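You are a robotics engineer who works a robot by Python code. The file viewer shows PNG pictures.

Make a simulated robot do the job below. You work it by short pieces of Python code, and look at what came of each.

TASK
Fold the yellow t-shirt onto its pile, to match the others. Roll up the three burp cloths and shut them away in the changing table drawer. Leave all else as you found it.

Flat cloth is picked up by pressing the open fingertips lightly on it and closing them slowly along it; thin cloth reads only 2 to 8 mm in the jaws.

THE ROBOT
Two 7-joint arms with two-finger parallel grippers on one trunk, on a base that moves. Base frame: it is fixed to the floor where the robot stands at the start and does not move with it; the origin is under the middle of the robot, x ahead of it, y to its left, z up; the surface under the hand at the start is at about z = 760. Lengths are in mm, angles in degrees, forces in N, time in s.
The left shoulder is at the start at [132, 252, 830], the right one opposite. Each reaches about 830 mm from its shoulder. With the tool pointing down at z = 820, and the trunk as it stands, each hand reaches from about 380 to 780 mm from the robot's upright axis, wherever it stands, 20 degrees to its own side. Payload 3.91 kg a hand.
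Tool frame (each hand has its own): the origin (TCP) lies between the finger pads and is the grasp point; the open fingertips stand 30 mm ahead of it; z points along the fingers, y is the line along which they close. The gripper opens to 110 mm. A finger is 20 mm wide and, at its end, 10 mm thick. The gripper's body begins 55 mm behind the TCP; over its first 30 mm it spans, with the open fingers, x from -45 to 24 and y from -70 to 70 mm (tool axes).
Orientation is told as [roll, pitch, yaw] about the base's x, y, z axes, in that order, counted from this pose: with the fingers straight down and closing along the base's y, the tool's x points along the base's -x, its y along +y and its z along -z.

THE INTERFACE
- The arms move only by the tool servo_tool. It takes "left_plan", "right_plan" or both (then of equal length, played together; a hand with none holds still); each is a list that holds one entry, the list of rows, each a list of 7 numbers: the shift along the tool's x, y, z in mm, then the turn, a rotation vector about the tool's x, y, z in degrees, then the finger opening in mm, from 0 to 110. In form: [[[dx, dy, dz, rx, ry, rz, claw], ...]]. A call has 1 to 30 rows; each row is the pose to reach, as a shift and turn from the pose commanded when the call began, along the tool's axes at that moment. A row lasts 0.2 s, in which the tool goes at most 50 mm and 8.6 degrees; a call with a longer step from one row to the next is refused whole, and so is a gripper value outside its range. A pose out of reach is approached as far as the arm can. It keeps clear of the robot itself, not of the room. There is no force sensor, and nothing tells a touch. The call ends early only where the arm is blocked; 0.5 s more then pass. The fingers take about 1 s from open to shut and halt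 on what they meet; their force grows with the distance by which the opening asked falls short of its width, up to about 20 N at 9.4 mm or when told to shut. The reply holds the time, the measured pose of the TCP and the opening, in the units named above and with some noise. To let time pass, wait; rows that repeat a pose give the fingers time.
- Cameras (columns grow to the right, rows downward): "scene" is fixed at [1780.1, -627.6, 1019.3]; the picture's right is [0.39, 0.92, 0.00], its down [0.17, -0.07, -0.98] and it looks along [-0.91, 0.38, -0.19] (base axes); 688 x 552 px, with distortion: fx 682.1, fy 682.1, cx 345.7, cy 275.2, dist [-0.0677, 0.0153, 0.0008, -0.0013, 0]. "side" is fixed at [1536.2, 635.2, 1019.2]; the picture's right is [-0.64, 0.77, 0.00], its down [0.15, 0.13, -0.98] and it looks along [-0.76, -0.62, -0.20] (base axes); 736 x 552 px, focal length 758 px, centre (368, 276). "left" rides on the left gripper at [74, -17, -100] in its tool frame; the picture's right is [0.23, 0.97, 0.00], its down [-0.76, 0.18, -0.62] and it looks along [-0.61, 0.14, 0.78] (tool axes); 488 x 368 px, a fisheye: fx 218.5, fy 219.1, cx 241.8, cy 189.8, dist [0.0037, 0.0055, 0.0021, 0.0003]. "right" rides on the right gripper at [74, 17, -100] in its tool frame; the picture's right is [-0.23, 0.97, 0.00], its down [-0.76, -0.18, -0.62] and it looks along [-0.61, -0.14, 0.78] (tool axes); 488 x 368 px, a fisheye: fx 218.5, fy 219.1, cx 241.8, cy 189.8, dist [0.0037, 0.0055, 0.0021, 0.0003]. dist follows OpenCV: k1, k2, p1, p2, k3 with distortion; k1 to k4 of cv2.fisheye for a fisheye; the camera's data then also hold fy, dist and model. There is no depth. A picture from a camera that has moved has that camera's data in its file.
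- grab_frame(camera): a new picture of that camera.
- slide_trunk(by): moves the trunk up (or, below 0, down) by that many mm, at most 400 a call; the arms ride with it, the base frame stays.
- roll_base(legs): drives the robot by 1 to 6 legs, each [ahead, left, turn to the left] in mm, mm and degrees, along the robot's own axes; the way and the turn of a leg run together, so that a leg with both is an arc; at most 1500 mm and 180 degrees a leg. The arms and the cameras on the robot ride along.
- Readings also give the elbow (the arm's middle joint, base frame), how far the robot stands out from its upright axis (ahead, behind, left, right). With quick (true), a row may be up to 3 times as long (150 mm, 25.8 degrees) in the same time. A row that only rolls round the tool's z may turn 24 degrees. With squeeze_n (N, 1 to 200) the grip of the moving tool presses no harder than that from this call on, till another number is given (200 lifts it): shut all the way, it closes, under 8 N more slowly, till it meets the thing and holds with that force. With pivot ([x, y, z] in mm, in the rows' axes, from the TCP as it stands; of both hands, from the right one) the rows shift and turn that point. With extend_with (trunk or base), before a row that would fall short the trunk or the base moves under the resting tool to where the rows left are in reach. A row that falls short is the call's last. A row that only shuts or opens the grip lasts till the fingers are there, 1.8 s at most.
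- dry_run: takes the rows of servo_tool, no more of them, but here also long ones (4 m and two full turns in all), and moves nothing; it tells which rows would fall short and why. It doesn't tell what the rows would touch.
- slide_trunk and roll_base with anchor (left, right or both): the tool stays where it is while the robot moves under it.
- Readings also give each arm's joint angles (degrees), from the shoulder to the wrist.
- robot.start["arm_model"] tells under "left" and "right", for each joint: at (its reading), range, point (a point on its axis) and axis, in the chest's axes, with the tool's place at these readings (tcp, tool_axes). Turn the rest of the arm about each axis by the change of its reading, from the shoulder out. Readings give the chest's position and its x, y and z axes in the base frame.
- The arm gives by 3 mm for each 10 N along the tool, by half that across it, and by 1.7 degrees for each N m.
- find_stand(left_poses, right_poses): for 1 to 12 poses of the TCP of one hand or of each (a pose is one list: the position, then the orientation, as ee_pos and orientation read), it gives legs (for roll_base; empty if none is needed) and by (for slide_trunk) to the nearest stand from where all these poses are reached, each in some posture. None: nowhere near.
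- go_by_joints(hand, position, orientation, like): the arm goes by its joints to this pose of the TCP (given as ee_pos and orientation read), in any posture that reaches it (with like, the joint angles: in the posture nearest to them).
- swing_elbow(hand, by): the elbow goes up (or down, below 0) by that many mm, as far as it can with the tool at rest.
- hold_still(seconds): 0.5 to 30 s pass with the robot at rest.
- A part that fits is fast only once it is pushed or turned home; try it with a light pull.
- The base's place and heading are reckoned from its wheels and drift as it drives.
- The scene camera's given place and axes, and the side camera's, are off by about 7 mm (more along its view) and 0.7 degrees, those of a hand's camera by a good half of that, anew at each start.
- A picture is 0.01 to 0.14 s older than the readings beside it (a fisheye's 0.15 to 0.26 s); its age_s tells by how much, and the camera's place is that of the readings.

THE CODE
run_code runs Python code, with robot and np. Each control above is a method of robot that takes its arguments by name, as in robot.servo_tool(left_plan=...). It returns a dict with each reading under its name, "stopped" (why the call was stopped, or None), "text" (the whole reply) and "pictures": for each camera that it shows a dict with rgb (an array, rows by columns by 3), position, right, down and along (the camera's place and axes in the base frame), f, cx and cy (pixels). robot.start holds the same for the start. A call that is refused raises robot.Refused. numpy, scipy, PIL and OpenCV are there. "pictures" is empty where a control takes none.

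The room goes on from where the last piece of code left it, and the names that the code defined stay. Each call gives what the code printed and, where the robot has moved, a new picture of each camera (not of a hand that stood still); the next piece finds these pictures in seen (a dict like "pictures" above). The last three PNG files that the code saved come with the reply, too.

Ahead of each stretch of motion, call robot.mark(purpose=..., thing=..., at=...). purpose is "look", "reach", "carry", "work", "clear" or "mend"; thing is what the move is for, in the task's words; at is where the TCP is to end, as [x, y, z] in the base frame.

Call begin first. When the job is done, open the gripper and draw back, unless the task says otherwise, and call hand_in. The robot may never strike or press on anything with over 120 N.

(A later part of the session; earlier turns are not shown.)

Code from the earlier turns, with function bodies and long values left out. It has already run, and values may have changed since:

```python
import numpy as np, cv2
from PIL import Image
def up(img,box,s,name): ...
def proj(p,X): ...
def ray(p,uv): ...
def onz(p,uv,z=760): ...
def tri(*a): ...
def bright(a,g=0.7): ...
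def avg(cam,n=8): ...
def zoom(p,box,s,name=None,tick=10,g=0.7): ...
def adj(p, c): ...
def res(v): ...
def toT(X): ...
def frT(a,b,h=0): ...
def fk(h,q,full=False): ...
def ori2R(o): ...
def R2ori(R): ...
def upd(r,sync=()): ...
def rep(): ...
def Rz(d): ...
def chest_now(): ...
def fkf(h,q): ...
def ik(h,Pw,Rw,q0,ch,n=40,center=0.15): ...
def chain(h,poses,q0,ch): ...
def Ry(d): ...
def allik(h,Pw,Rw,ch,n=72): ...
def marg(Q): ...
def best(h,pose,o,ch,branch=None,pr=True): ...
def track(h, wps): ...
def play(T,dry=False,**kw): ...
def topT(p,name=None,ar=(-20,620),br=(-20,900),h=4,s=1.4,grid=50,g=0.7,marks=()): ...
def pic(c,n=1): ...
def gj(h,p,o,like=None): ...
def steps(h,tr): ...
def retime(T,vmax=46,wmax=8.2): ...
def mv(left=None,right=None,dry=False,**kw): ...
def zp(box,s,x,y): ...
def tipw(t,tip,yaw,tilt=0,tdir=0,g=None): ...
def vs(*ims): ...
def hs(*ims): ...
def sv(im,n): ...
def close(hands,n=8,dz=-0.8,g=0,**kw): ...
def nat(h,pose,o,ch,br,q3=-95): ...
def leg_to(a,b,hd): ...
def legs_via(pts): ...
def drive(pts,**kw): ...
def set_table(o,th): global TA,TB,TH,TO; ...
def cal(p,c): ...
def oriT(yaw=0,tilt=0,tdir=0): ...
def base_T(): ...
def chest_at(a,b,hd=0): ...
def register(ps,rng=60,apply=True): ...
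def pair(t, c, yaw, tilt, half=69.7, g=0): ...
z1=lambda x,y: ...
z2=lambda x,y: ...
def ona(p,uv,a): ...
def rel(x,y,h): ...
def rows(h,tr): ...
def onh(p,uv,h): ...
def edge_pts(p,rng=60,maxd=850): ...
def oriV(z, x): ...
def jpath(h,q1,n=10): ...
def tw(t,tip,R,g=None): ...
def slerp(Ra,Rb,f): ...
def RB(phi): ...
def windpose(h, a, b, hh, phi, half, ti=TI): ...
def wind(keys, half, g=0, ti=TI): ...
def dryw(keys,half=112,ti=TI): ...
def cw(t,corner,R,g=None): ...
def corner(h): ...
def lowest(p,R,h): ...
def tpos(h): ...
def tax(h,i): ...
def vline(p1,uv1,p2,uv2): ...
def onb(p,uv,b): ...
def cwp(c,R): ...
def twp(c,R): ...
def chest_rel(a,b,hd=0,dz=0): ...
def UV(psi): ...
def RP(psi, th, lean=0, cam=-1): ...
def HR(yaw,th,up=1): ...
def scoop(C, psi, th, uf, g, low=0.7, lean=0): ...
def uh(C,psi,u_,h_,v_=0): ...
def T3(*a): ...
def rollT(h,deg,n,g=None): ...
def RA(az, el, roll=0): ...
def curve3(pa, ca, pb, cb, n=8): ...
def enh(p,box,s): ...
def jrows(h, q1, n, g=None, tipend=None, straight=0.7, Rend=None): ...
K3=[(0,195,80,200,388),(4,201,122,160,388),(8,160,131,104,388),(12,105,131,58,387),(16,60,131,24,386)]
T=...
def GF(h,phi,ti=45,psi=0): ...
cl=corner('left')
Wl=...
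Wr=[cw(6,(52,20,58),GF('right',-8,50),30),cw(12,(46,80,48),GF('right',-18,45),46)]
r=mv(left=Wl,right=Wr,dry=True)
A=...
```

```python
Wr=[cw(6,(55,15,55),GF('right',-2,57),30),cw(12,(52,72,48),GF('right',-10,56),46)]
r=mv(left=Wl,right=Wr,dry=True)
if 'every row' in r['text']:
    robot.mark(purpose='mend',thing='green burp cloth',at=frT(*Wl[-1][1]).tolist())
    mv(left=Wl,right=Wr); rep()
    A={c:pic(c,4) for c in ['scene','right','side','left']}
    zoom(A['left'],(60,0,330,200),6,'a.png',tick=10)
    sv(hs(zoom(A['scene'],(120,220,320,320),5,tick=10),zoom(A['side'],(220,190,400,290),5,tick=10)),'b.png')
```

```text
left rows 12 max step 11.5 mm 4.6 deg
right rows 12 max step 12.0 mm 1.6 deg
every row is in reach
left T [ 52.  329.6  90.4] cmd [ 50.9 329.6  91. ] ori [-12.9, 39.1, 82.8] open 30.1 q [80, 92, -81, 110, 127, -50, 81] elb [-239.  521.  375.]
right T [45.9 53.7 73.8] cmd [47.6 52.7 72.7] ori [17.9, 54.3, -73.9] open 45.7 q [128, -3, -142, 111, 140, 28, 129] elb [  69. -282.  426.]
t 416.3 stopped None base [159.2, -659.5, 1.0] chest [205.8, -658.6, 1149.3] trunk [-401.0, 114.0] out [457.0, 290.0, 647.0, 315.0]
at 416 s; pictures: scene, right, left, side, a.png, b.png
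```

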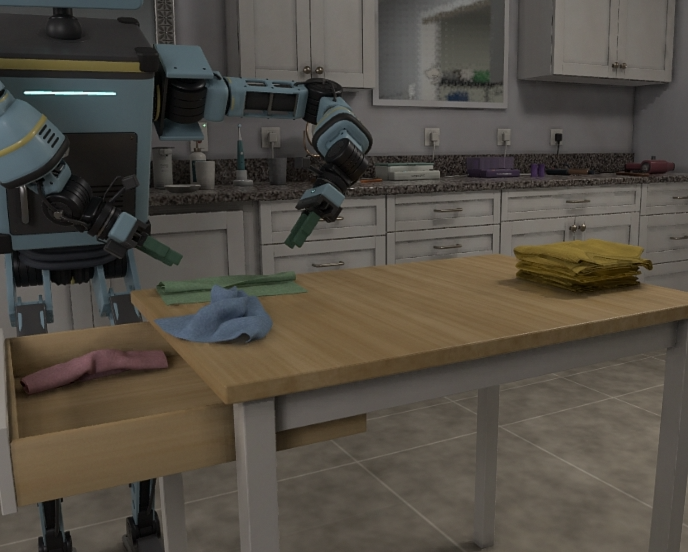

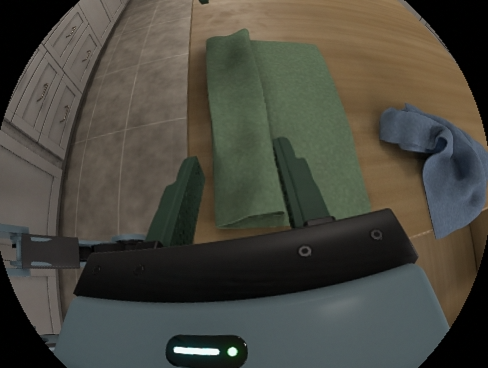

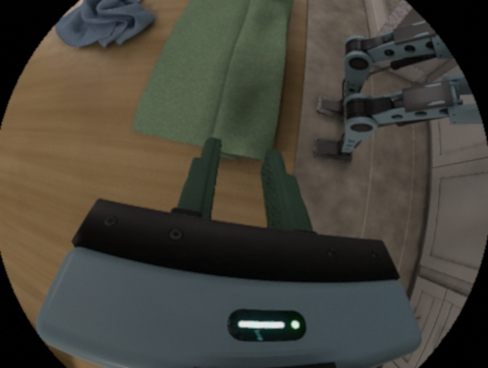

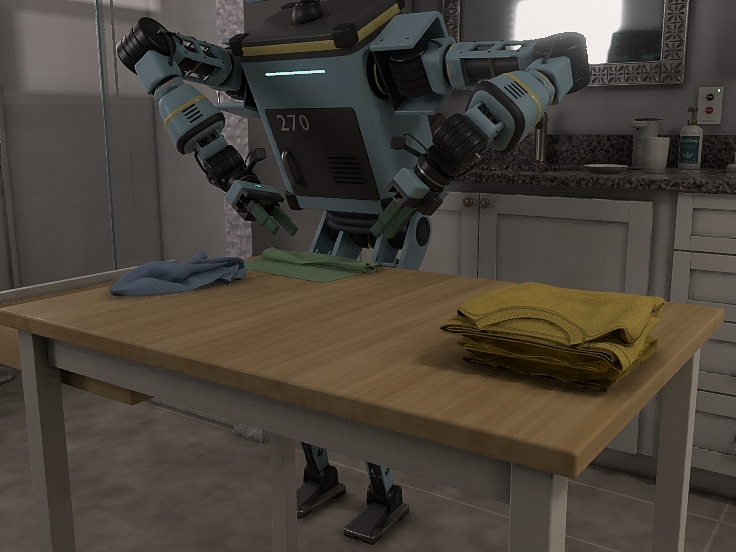

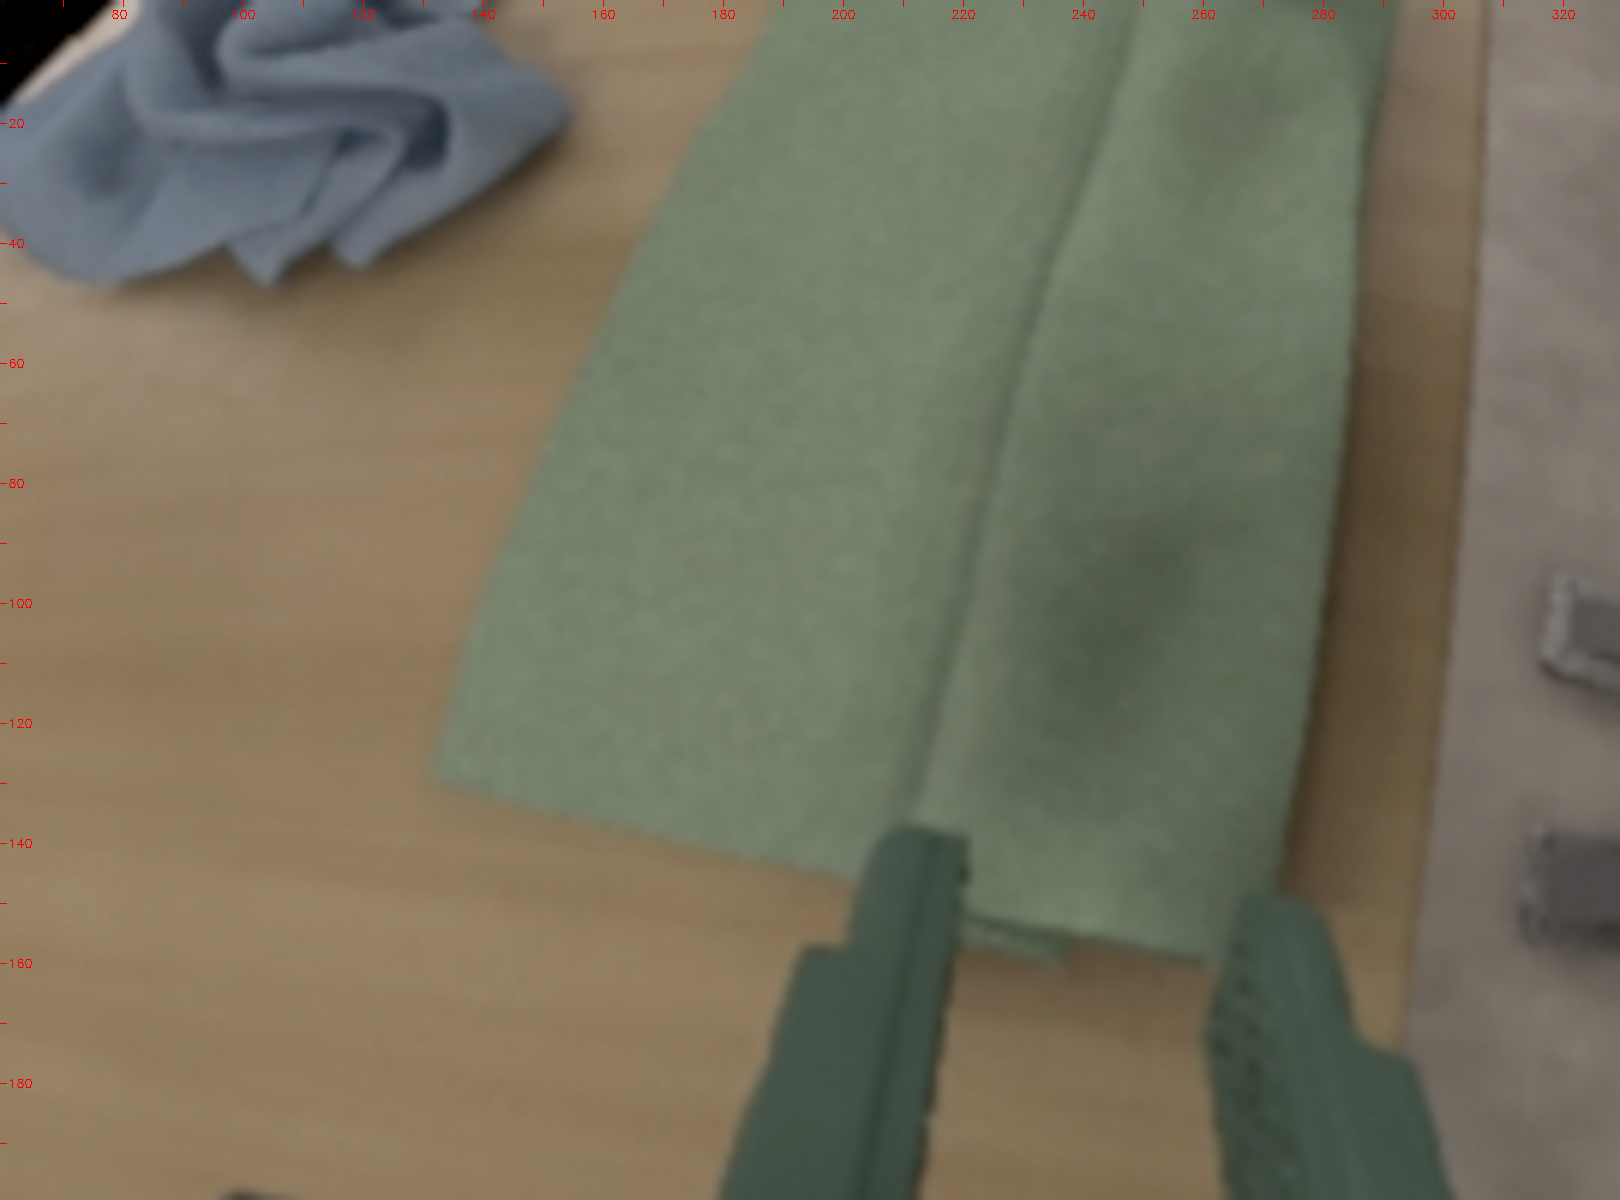

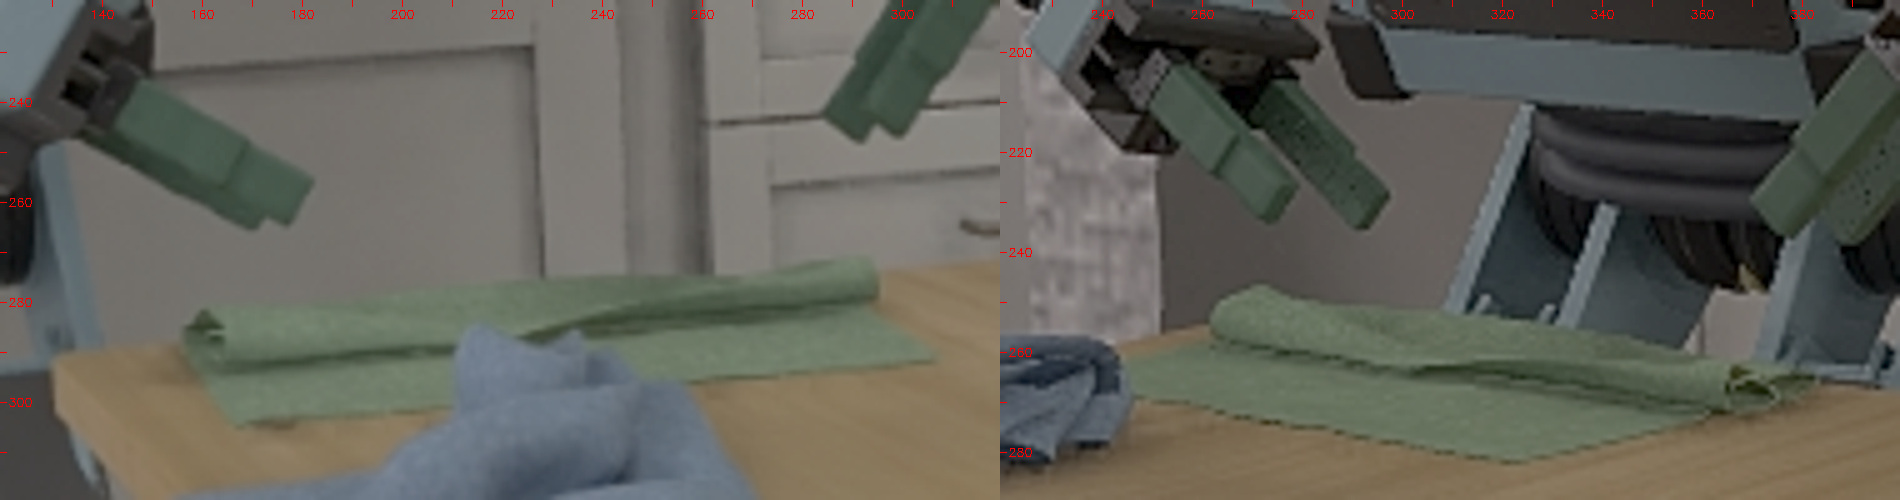

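```python
sv(vs(topT(A['right'],None,ar=(-10,220),br=(0,320),h=7,s=4,grid=20),topT(A['left'],None,ar=(-10,220),br=(0,320),h=7,s=4,grid=20)),'a.png')
for ph,ti,b in [(-22,58,85),(-16,58,85),(-12,58,85),(-22,64,75)]:
    print(ph,ti,b,end=' '); r=mv(right=[cw(5,(40,b,9),GF('right',ph,ti),30)],dry=True)
```

```text
-22 58 85 right rows 5 max step 11.9 mm 2.9 deg
every row is in reach
-16 58 85 right rows 5 max step 11.4 mm 1.5 deg
every row is in reach
-12 58 85 right rows 5 max step 11.2 mm 0.7 deg
every row is in reach
-22 64 75 right rows 5 max step 11.9 mm 3.4 deg
every row is in reach
at 416 s; pictures: scene, side, a.png
```

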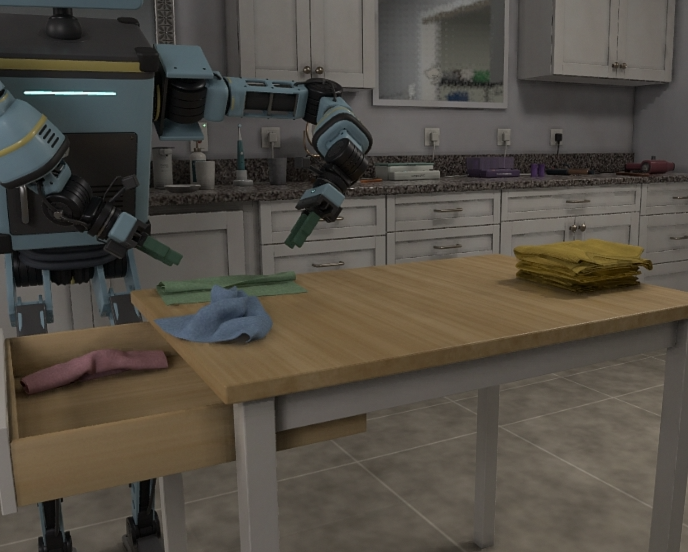

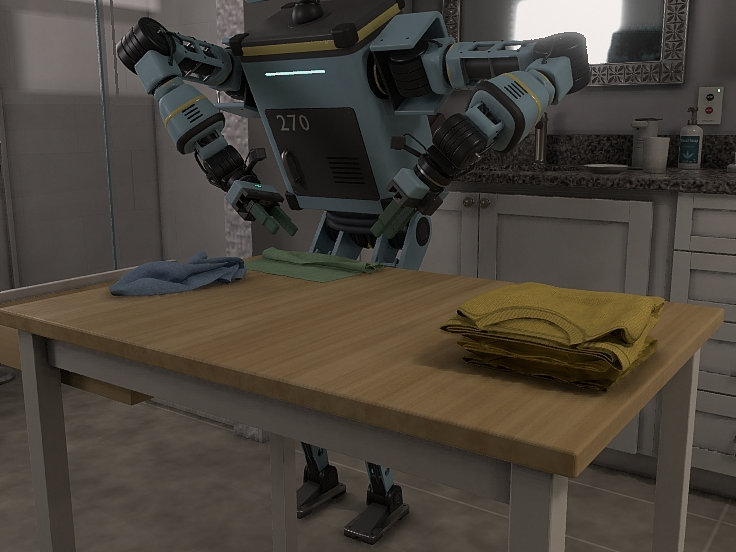

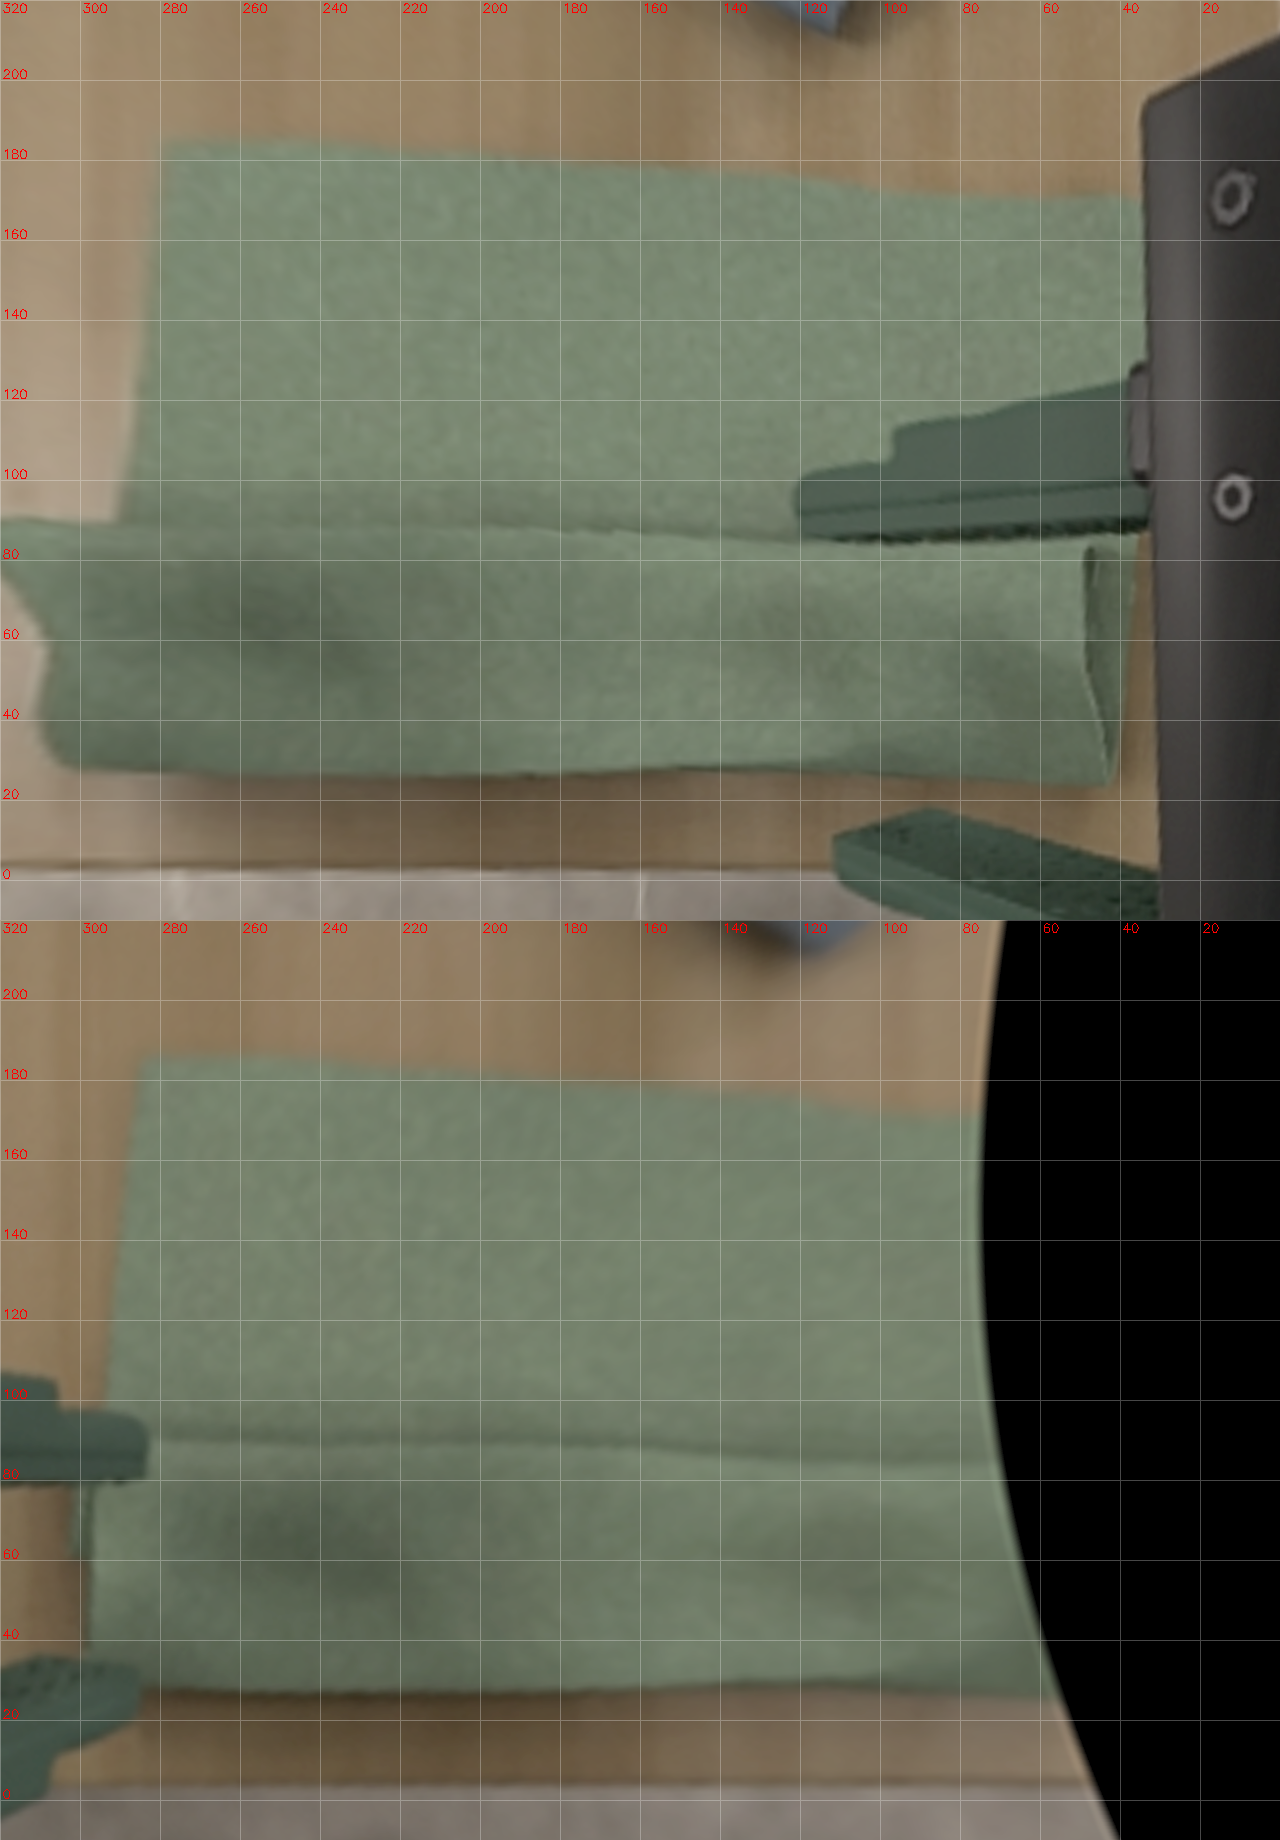

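```python
import inspect
rep()
```

```text
left T [ 52.  329.6  90.4] cmd [ 50.9 329.6  91. ] ori [-12.9, 39.1, 82.8] open 30.1 q [80, 92, -81, 110, 127, -50, 81] elb [-239.  521.  375.]
right T [45.9 53.7 73.8] cmd [47.6 52.7 72.7] ori [17.9, 54.3, -73.9] open 45.7 q [128, -3, -142, 111, 140, 28, 129] elb [  69. -282.  426.]
t 416.3 stopped None base [159.2, -659.5, 1.0] chest [205.8, -658.6, 1149.3] trunk [-401.0, 114.0] out [457.0, 290.0, 647.0, 315.0]
at 416 s; pictures: none, as the robot has not moved
```

```python
P={c:pic(c,3) for c in('scene','side','left','right')}
a=np.hstack([bright(P['left']['rgb'],0.7),bright(P['right']['rgb'],0.7)])
Image.fromarray(a).resize((1952,736),Image.BICUBIC).save('h.png')
Image.fromarray(np.hstack([bright(P['scene']['rgb'],0.7),bright(P['side']['rgb'],0.7)])).save('f.png')
t=np.hstack([topT(P['left'],ar=(-40,520),br=(-60,400),s=1.6,h=6),topT(P['right'],ar=(-40,520),br=(-60,400),s=1.6,h=6)])
Image.fromarray(t).save('t.png')
```

```text
at 416 s; pictures: h.png, f.png, t.png
```

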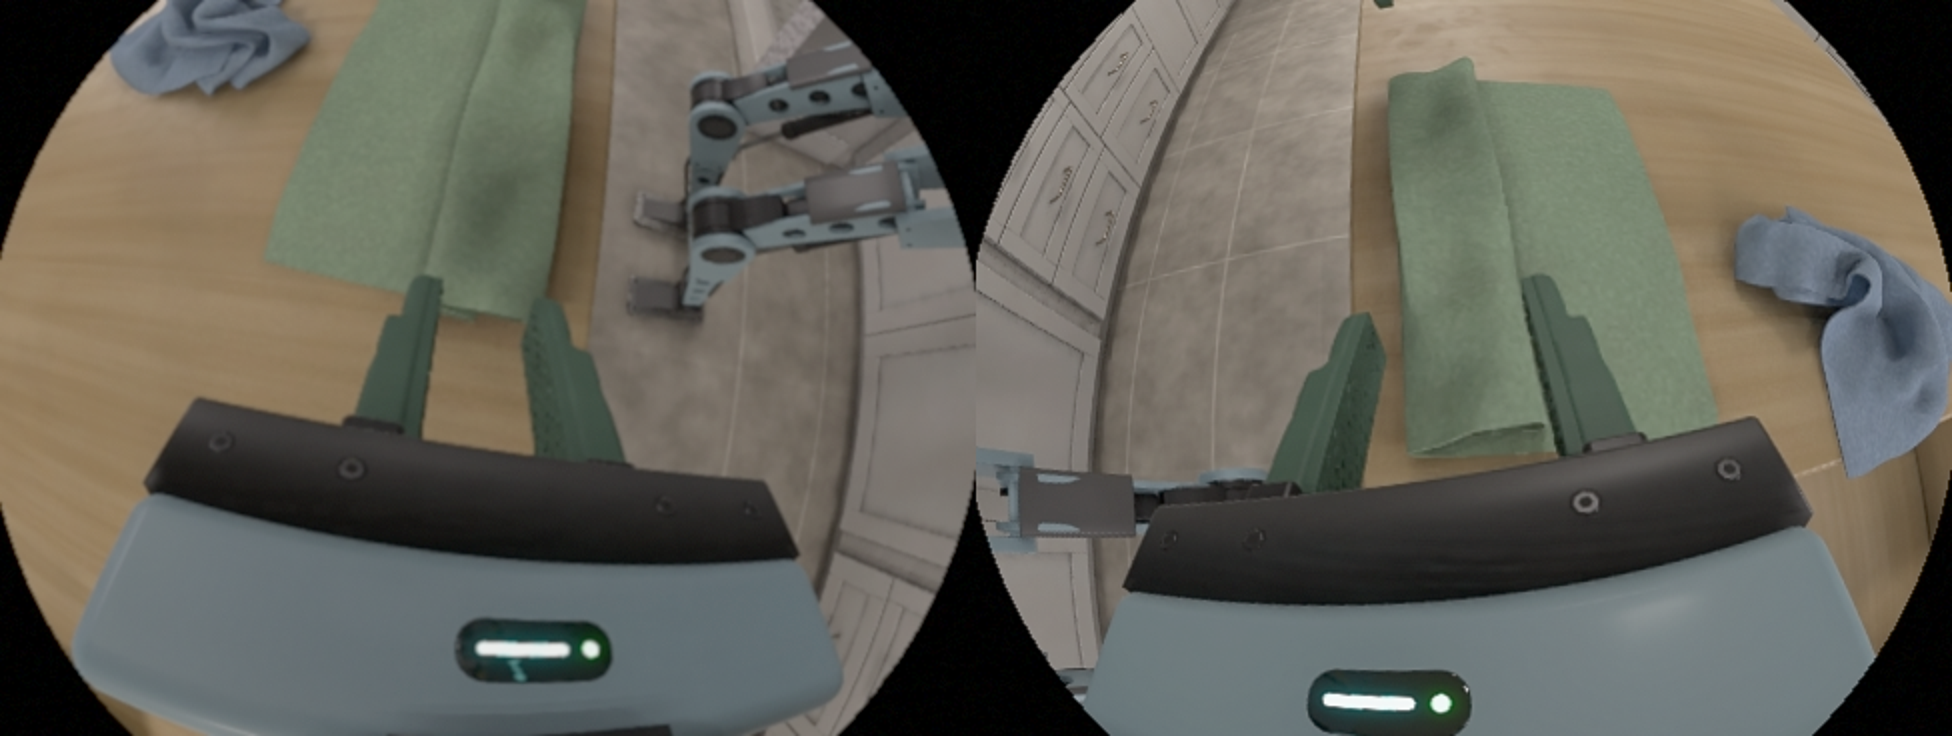

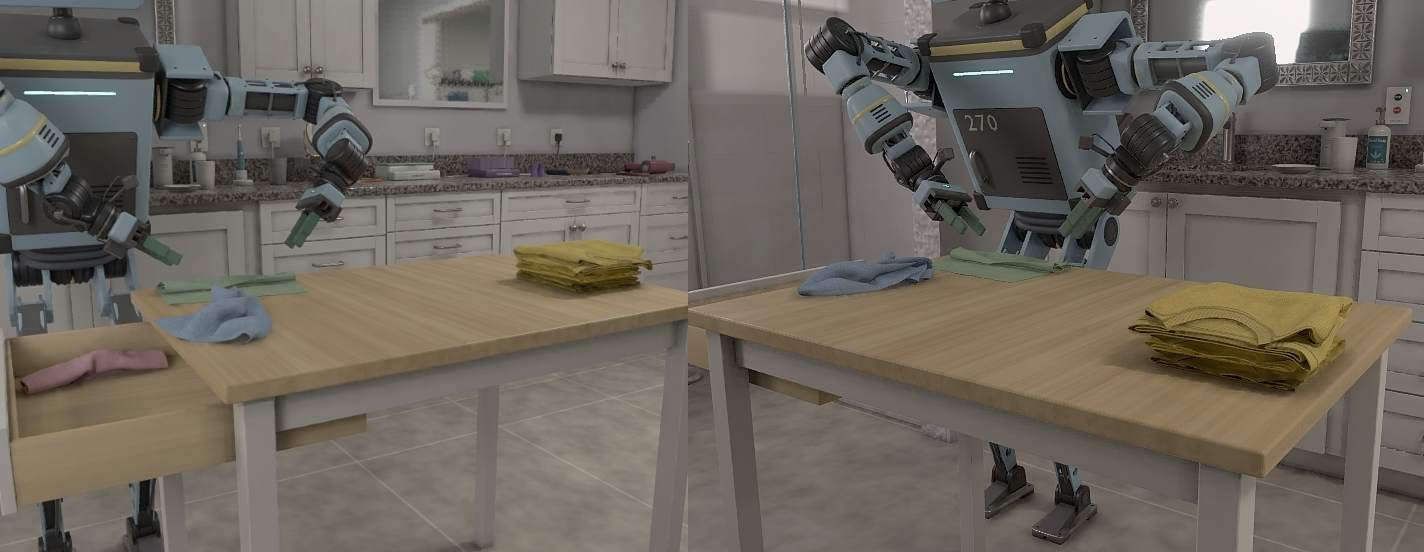

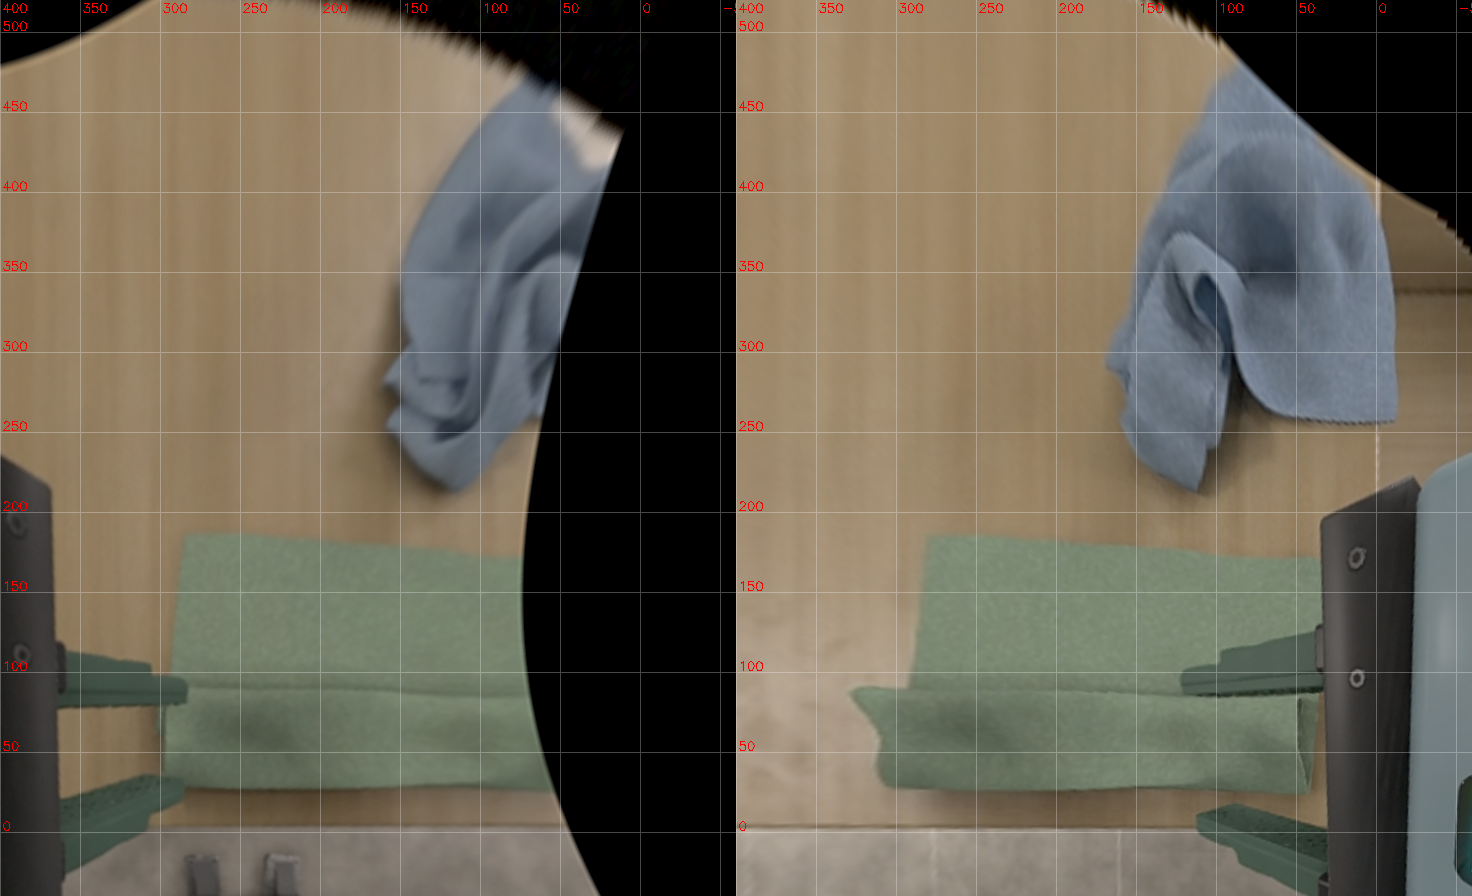

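```python
def sc2(t,h,af,b,phi,ti,g,low=0.7,up=0,psi=0):
    s,c=np.sin(np.radians(-phi)),np.cos(np.radians(phi))
    return cw(t,(af-g/2*c,b,low+(g/2+10)*s+up),GF(h,phi,ti,psi),g)
bb={'left':234,'right':104}; 
for tiR in(48,52,56):
    ti={'left':38,'right':tiR}
    W={}
    for h in bb:
        W[h]=[sc2(4,h,49,bb[h]+(8 if h=='left' else -4),-19,ti[h],36,up=16),sc2(6,h,49,bb[h],-20,ti[h],36),sc2(8,h,49,bb[h],-20,ti[h],20),sc2(10,h,49,bb[h],-20,ti[h],8),
              cw(14,(46,bb[h],28),GF(h,-12,ti[h]),0),cw(17,(52,bb[h],48),GF(h,0,ti[h]),0),cw(20,(82,bb[h],46),GF(h,12,ti[h]),0),cw(23,(112,bb[h],28),GF(h,20,ti[h]),0),cw(26,(128,bb[h],14),GF(h,22,ti[h]),0)]
    print(tiR); r=mv(left=W['left'],right=W['right'],dry=True)
for h in W:
    for w in W[h]: print(h,w[0],lowest(frT(*w[1]),w[2],h))
```

```text
48
left rows 26 max step 27.6 mm 4.3 deg
right rows 26 max step 14.2 mm 4.3 deg
right hand would fall short: row 4, 5, 6, 7, 8, 9, 10, 11, 12 (row 4: the arm would meet the robot's body; short by 8.0 mm and 2.0 degrees; another posture of the arm reaches the last pose; with extend_with the robot looks for a place from which the rows are in reach)
52
left rows 26 max step 27.6 mm 4.3 deg
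right rows 26 max step 14.1 mm 4.3 deg
every row is in reach
56
left rows 26 max step 27.6 mm 4.3 deg
right rows 26 max step 14.1 mm 4.3 deg
every row is in reach
left 4 (array([ 21., 242.,  22.]), (-10, 12, 30))
left 6 (array([ 21., 234.,   6.]), (-10, 12, 30))
left 8 (array([ 28., 234.,   3.]), (-10, 12, 30))
left 10 (array([ 34., 234.,   1.]), (-10, 12, 30))
left 14 (array([ 34., 234.,  26.]), (-10, 12, 30))
left 17 (array([ 64., 234.,  48.]), (-10, -12, 30))
left 20 (array([ 94., 234.,  44.]), (-10, -12, 30))
left 23 (array([123., 234.,  24.]), (-10, -12, 30))
left 26 (array([139., 234.,  10.]), (-10, -12, 30))
right 4 (array([ 21., 100.,  22.]), (-10, -12, 30))
right 6 (array([ 21., 104.,   6.]), (-10, -12, 30))
right 8 (array([ 28., 104.,   3.]), (-10, -12, 30))
right 10 (array([ 34., 104.,   1.]), (-10, -12, 30))
right 14 (array([ 34., 104.,  26.]), (-10, -12, 30))
right 17 (array([ 40., 104.,  48.]), (-10, -12, 30))
right 20 (array([ 94., 104.,  44.]), (-10, 12, 30))
right 23 (array([123., 104.,  24.]), (-10, 12, 30))
right 26 (array([139., 104.,  10.]), (-10, 12, 30))
at 416 s; pictures: scene, side
```

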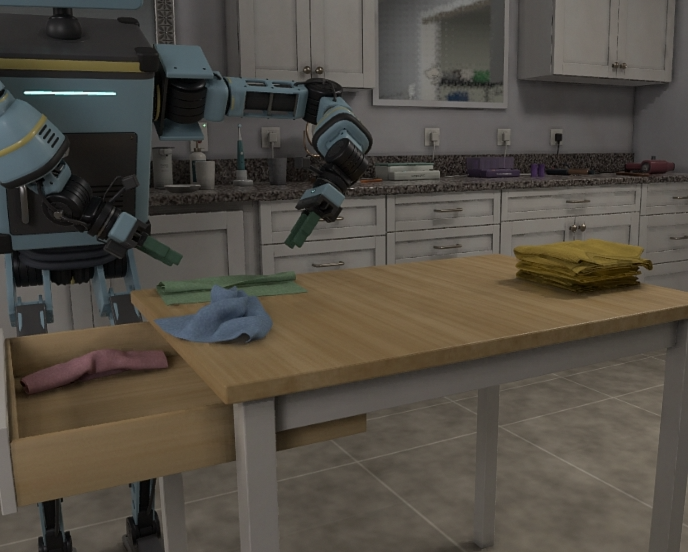

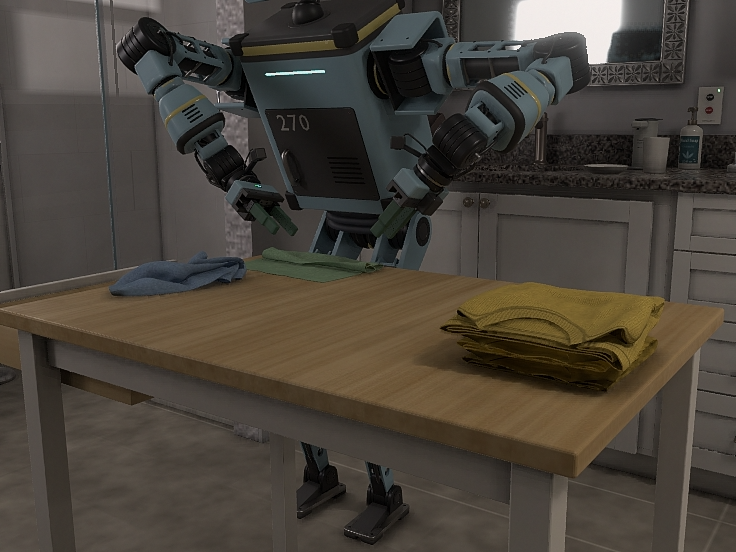

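```python
ti={'left':34,'right':53}
W={h:[sc2(4,h,49,bb[h]+(8 if h=='left' else -4),-19,ti[h],36,up=16),sc2(6,h,49,bb[h],-20,ti[h],36),sc2(8,h,49,bb[h],-20,ti[h],26),sc2(10,h,49,bb[h],-20,ti[h],16),sc2(12,h,49,bb[h],-20,ti[h],7),sc2(13,h,49,bb[h],-20,ti[h],4)[:3]+(0,)] for h in bb}
r=mv(left=W['left'],right=W['right'],dry=True)
if 'every' in r['text']:
    robot.mark(purpose='reach',thing='green burp cloth',at=frT(*W['left'][-1][1]).tolist())
    mv(left=W['left'],right=W['right']); rep(); print(corner('left'),corner('right'))
    P={c:pic(c,2) for c in('left','right')}
    Image.fromarray(np.hstack([bright(P['left']['rgb'],0.7),bright(P['right']['rgb'],0.7)])).resize((1952,736),Image.BICUBIC).save('h.png')
```

```text
left rows 13 max step 28.1 mm 3.3 deg
right rows 13 max step 13.2 mm 2.9 deg
every row is in reach
left T [ 36.7 241.8  33.5] cmd [ 36.7 242.5  33.4] ori [-23.7, 31.7, 78.0] open 2.0 q [73, 86, -86, 124, 89, -26, 110] elb [-217.  516.  344.]
right T [36.7 87.2 30.8] cmd [38.2 86.1 29.3] ori [31.5, 48.4, -63.9] open 8.4 q [121, -9, -141, 106, 157, 36, 105] elb [  69. -245.  380.]
t 419.1 stopped None base [159.1, -659.4, 1.0] chest [205.7, -657.2, 1148.1] trunk [-401.0, 114.0] out [457.0, 290.0, 649.0, 315.0]
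[ 47.1 233.3   4.9] [ 45.7 105.1   6.3]
at 419 s; pictures: scene, right, left, side, h.png
```

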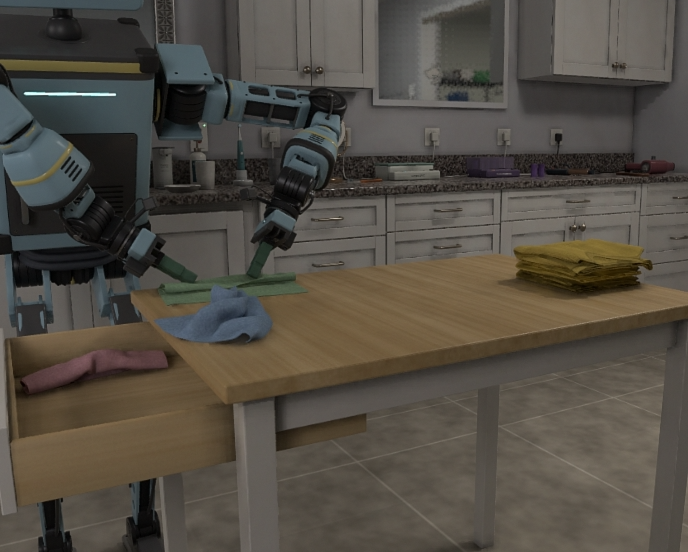

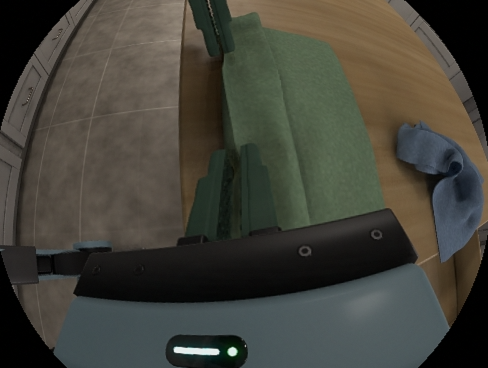

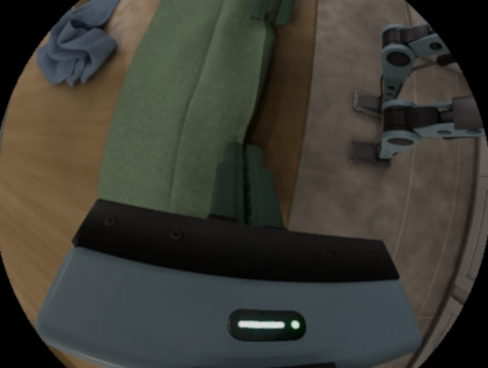

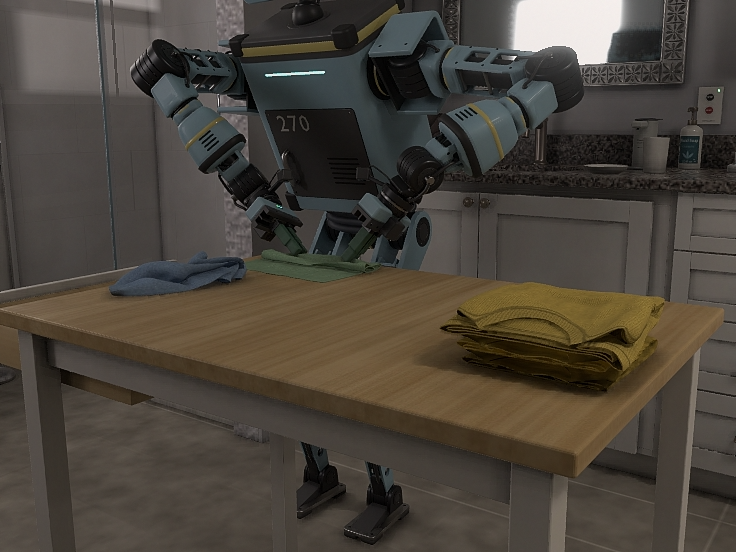

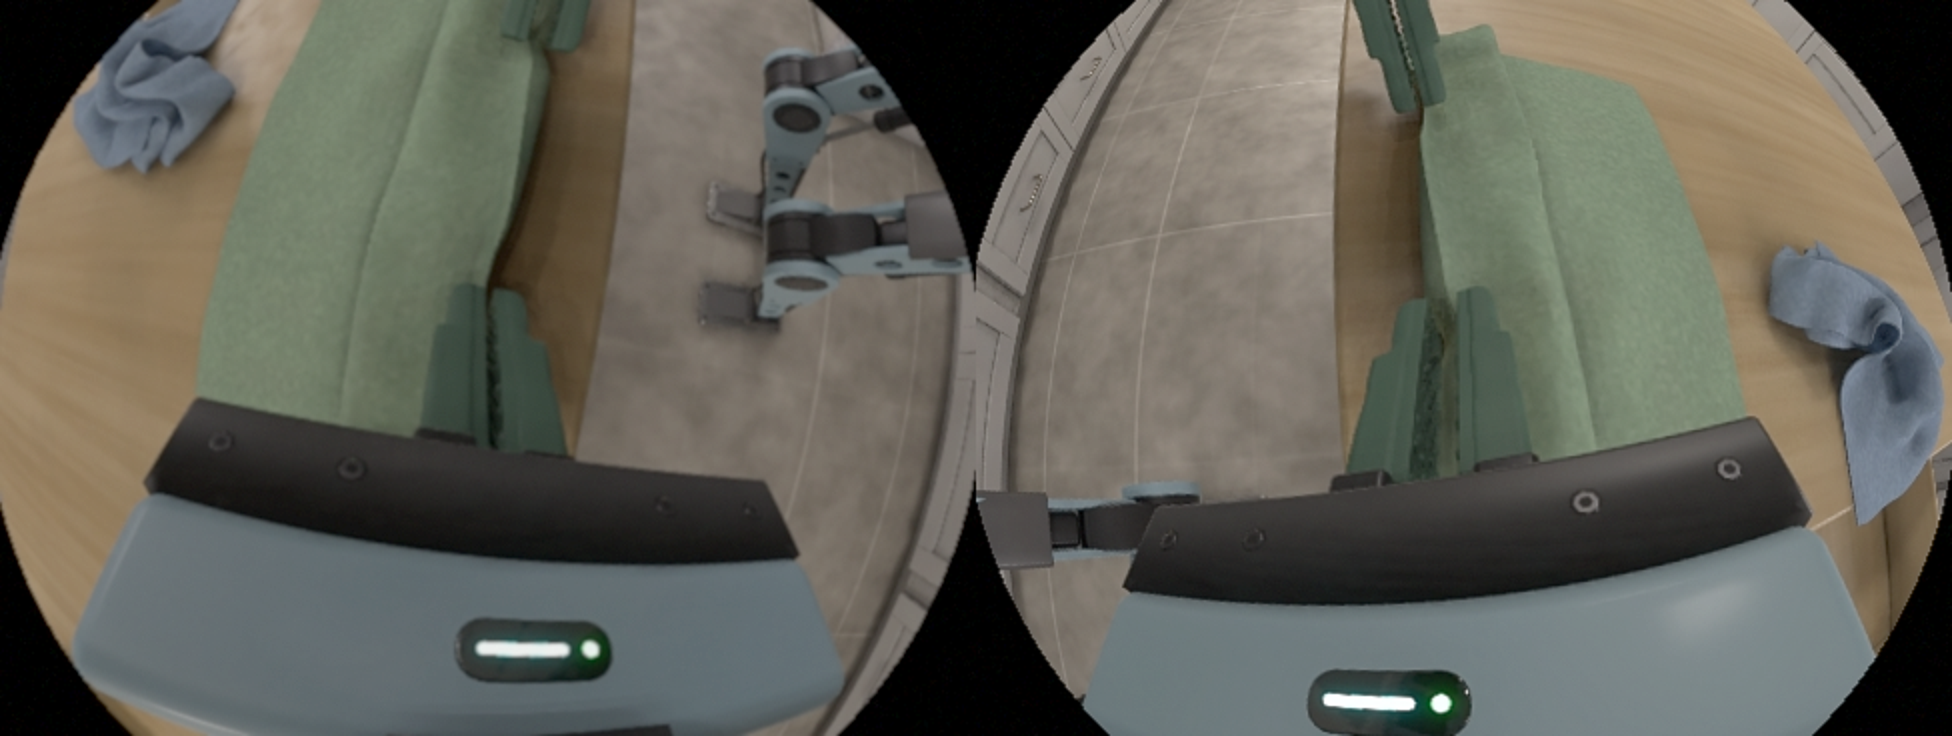

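```python
W={h:[cw(3,(47,bb[h],24),GF(h,-13,ti[h]),0),cw(6,(54,bb[h],46),GF(h,-2,ti[h]),0),cw(8,(72,bb[h],52),GF(h,6,ti[h]),0)] for h in bb}
robot.mark(purpose='work',thing='green burp cloth',at=frT(*W['left'][-1][1]).tolist())
mv(left=W['left'],right=W['right']); rep(); print(corner('left'),corner('right'))
def hh(name='h.png',n=2):
    global P
    P={c:pic(c,n) for c in('left','right')}
    Image.fromarray(np.hstack([bright(P['left']['rgb'],0.7),bright(P['right']['rgb'],0.7)])).resize((1952,736),Image.BICUBIC).save(name)
hh()
s1=pic('scene',3); s2=pic('side',3)
Image.fromarray(np.hstack([zoom(s1,(140,225,330,335),5),zoom(s2,(220,200,410,310),5)])).save('z.png')
```

```text
left T [ 74.5 242.7  84. ] cmd [ 75.2 242.5  82.3] ori [7.2, 33.7, 95.3] open 2.0 q [91, 76, -84, 112, 111, -61, 116] elb [-161.  506.  330.]
right T [72.6 86.8 79.1] cmd [74.7 86.1 77.9] ori [-9.3, 52.6, -96.1] open 2.0 q [120, 3, -127, 98, 148, 0, 127] elb [  70. -312.  378.]
t 421.2 stopped None base [159.2, -659.4, 1.0] chest [205.8, -657.0, 1144.4] trunk [-401.0, 114.0] out [492.0, 291.0, 636.0, 323.0]
[ 71.3 234.2  53.7] [ 70.  104.7  53.2]
at 421 s; pictures: scene, right, left, side, h.png, z.png
```

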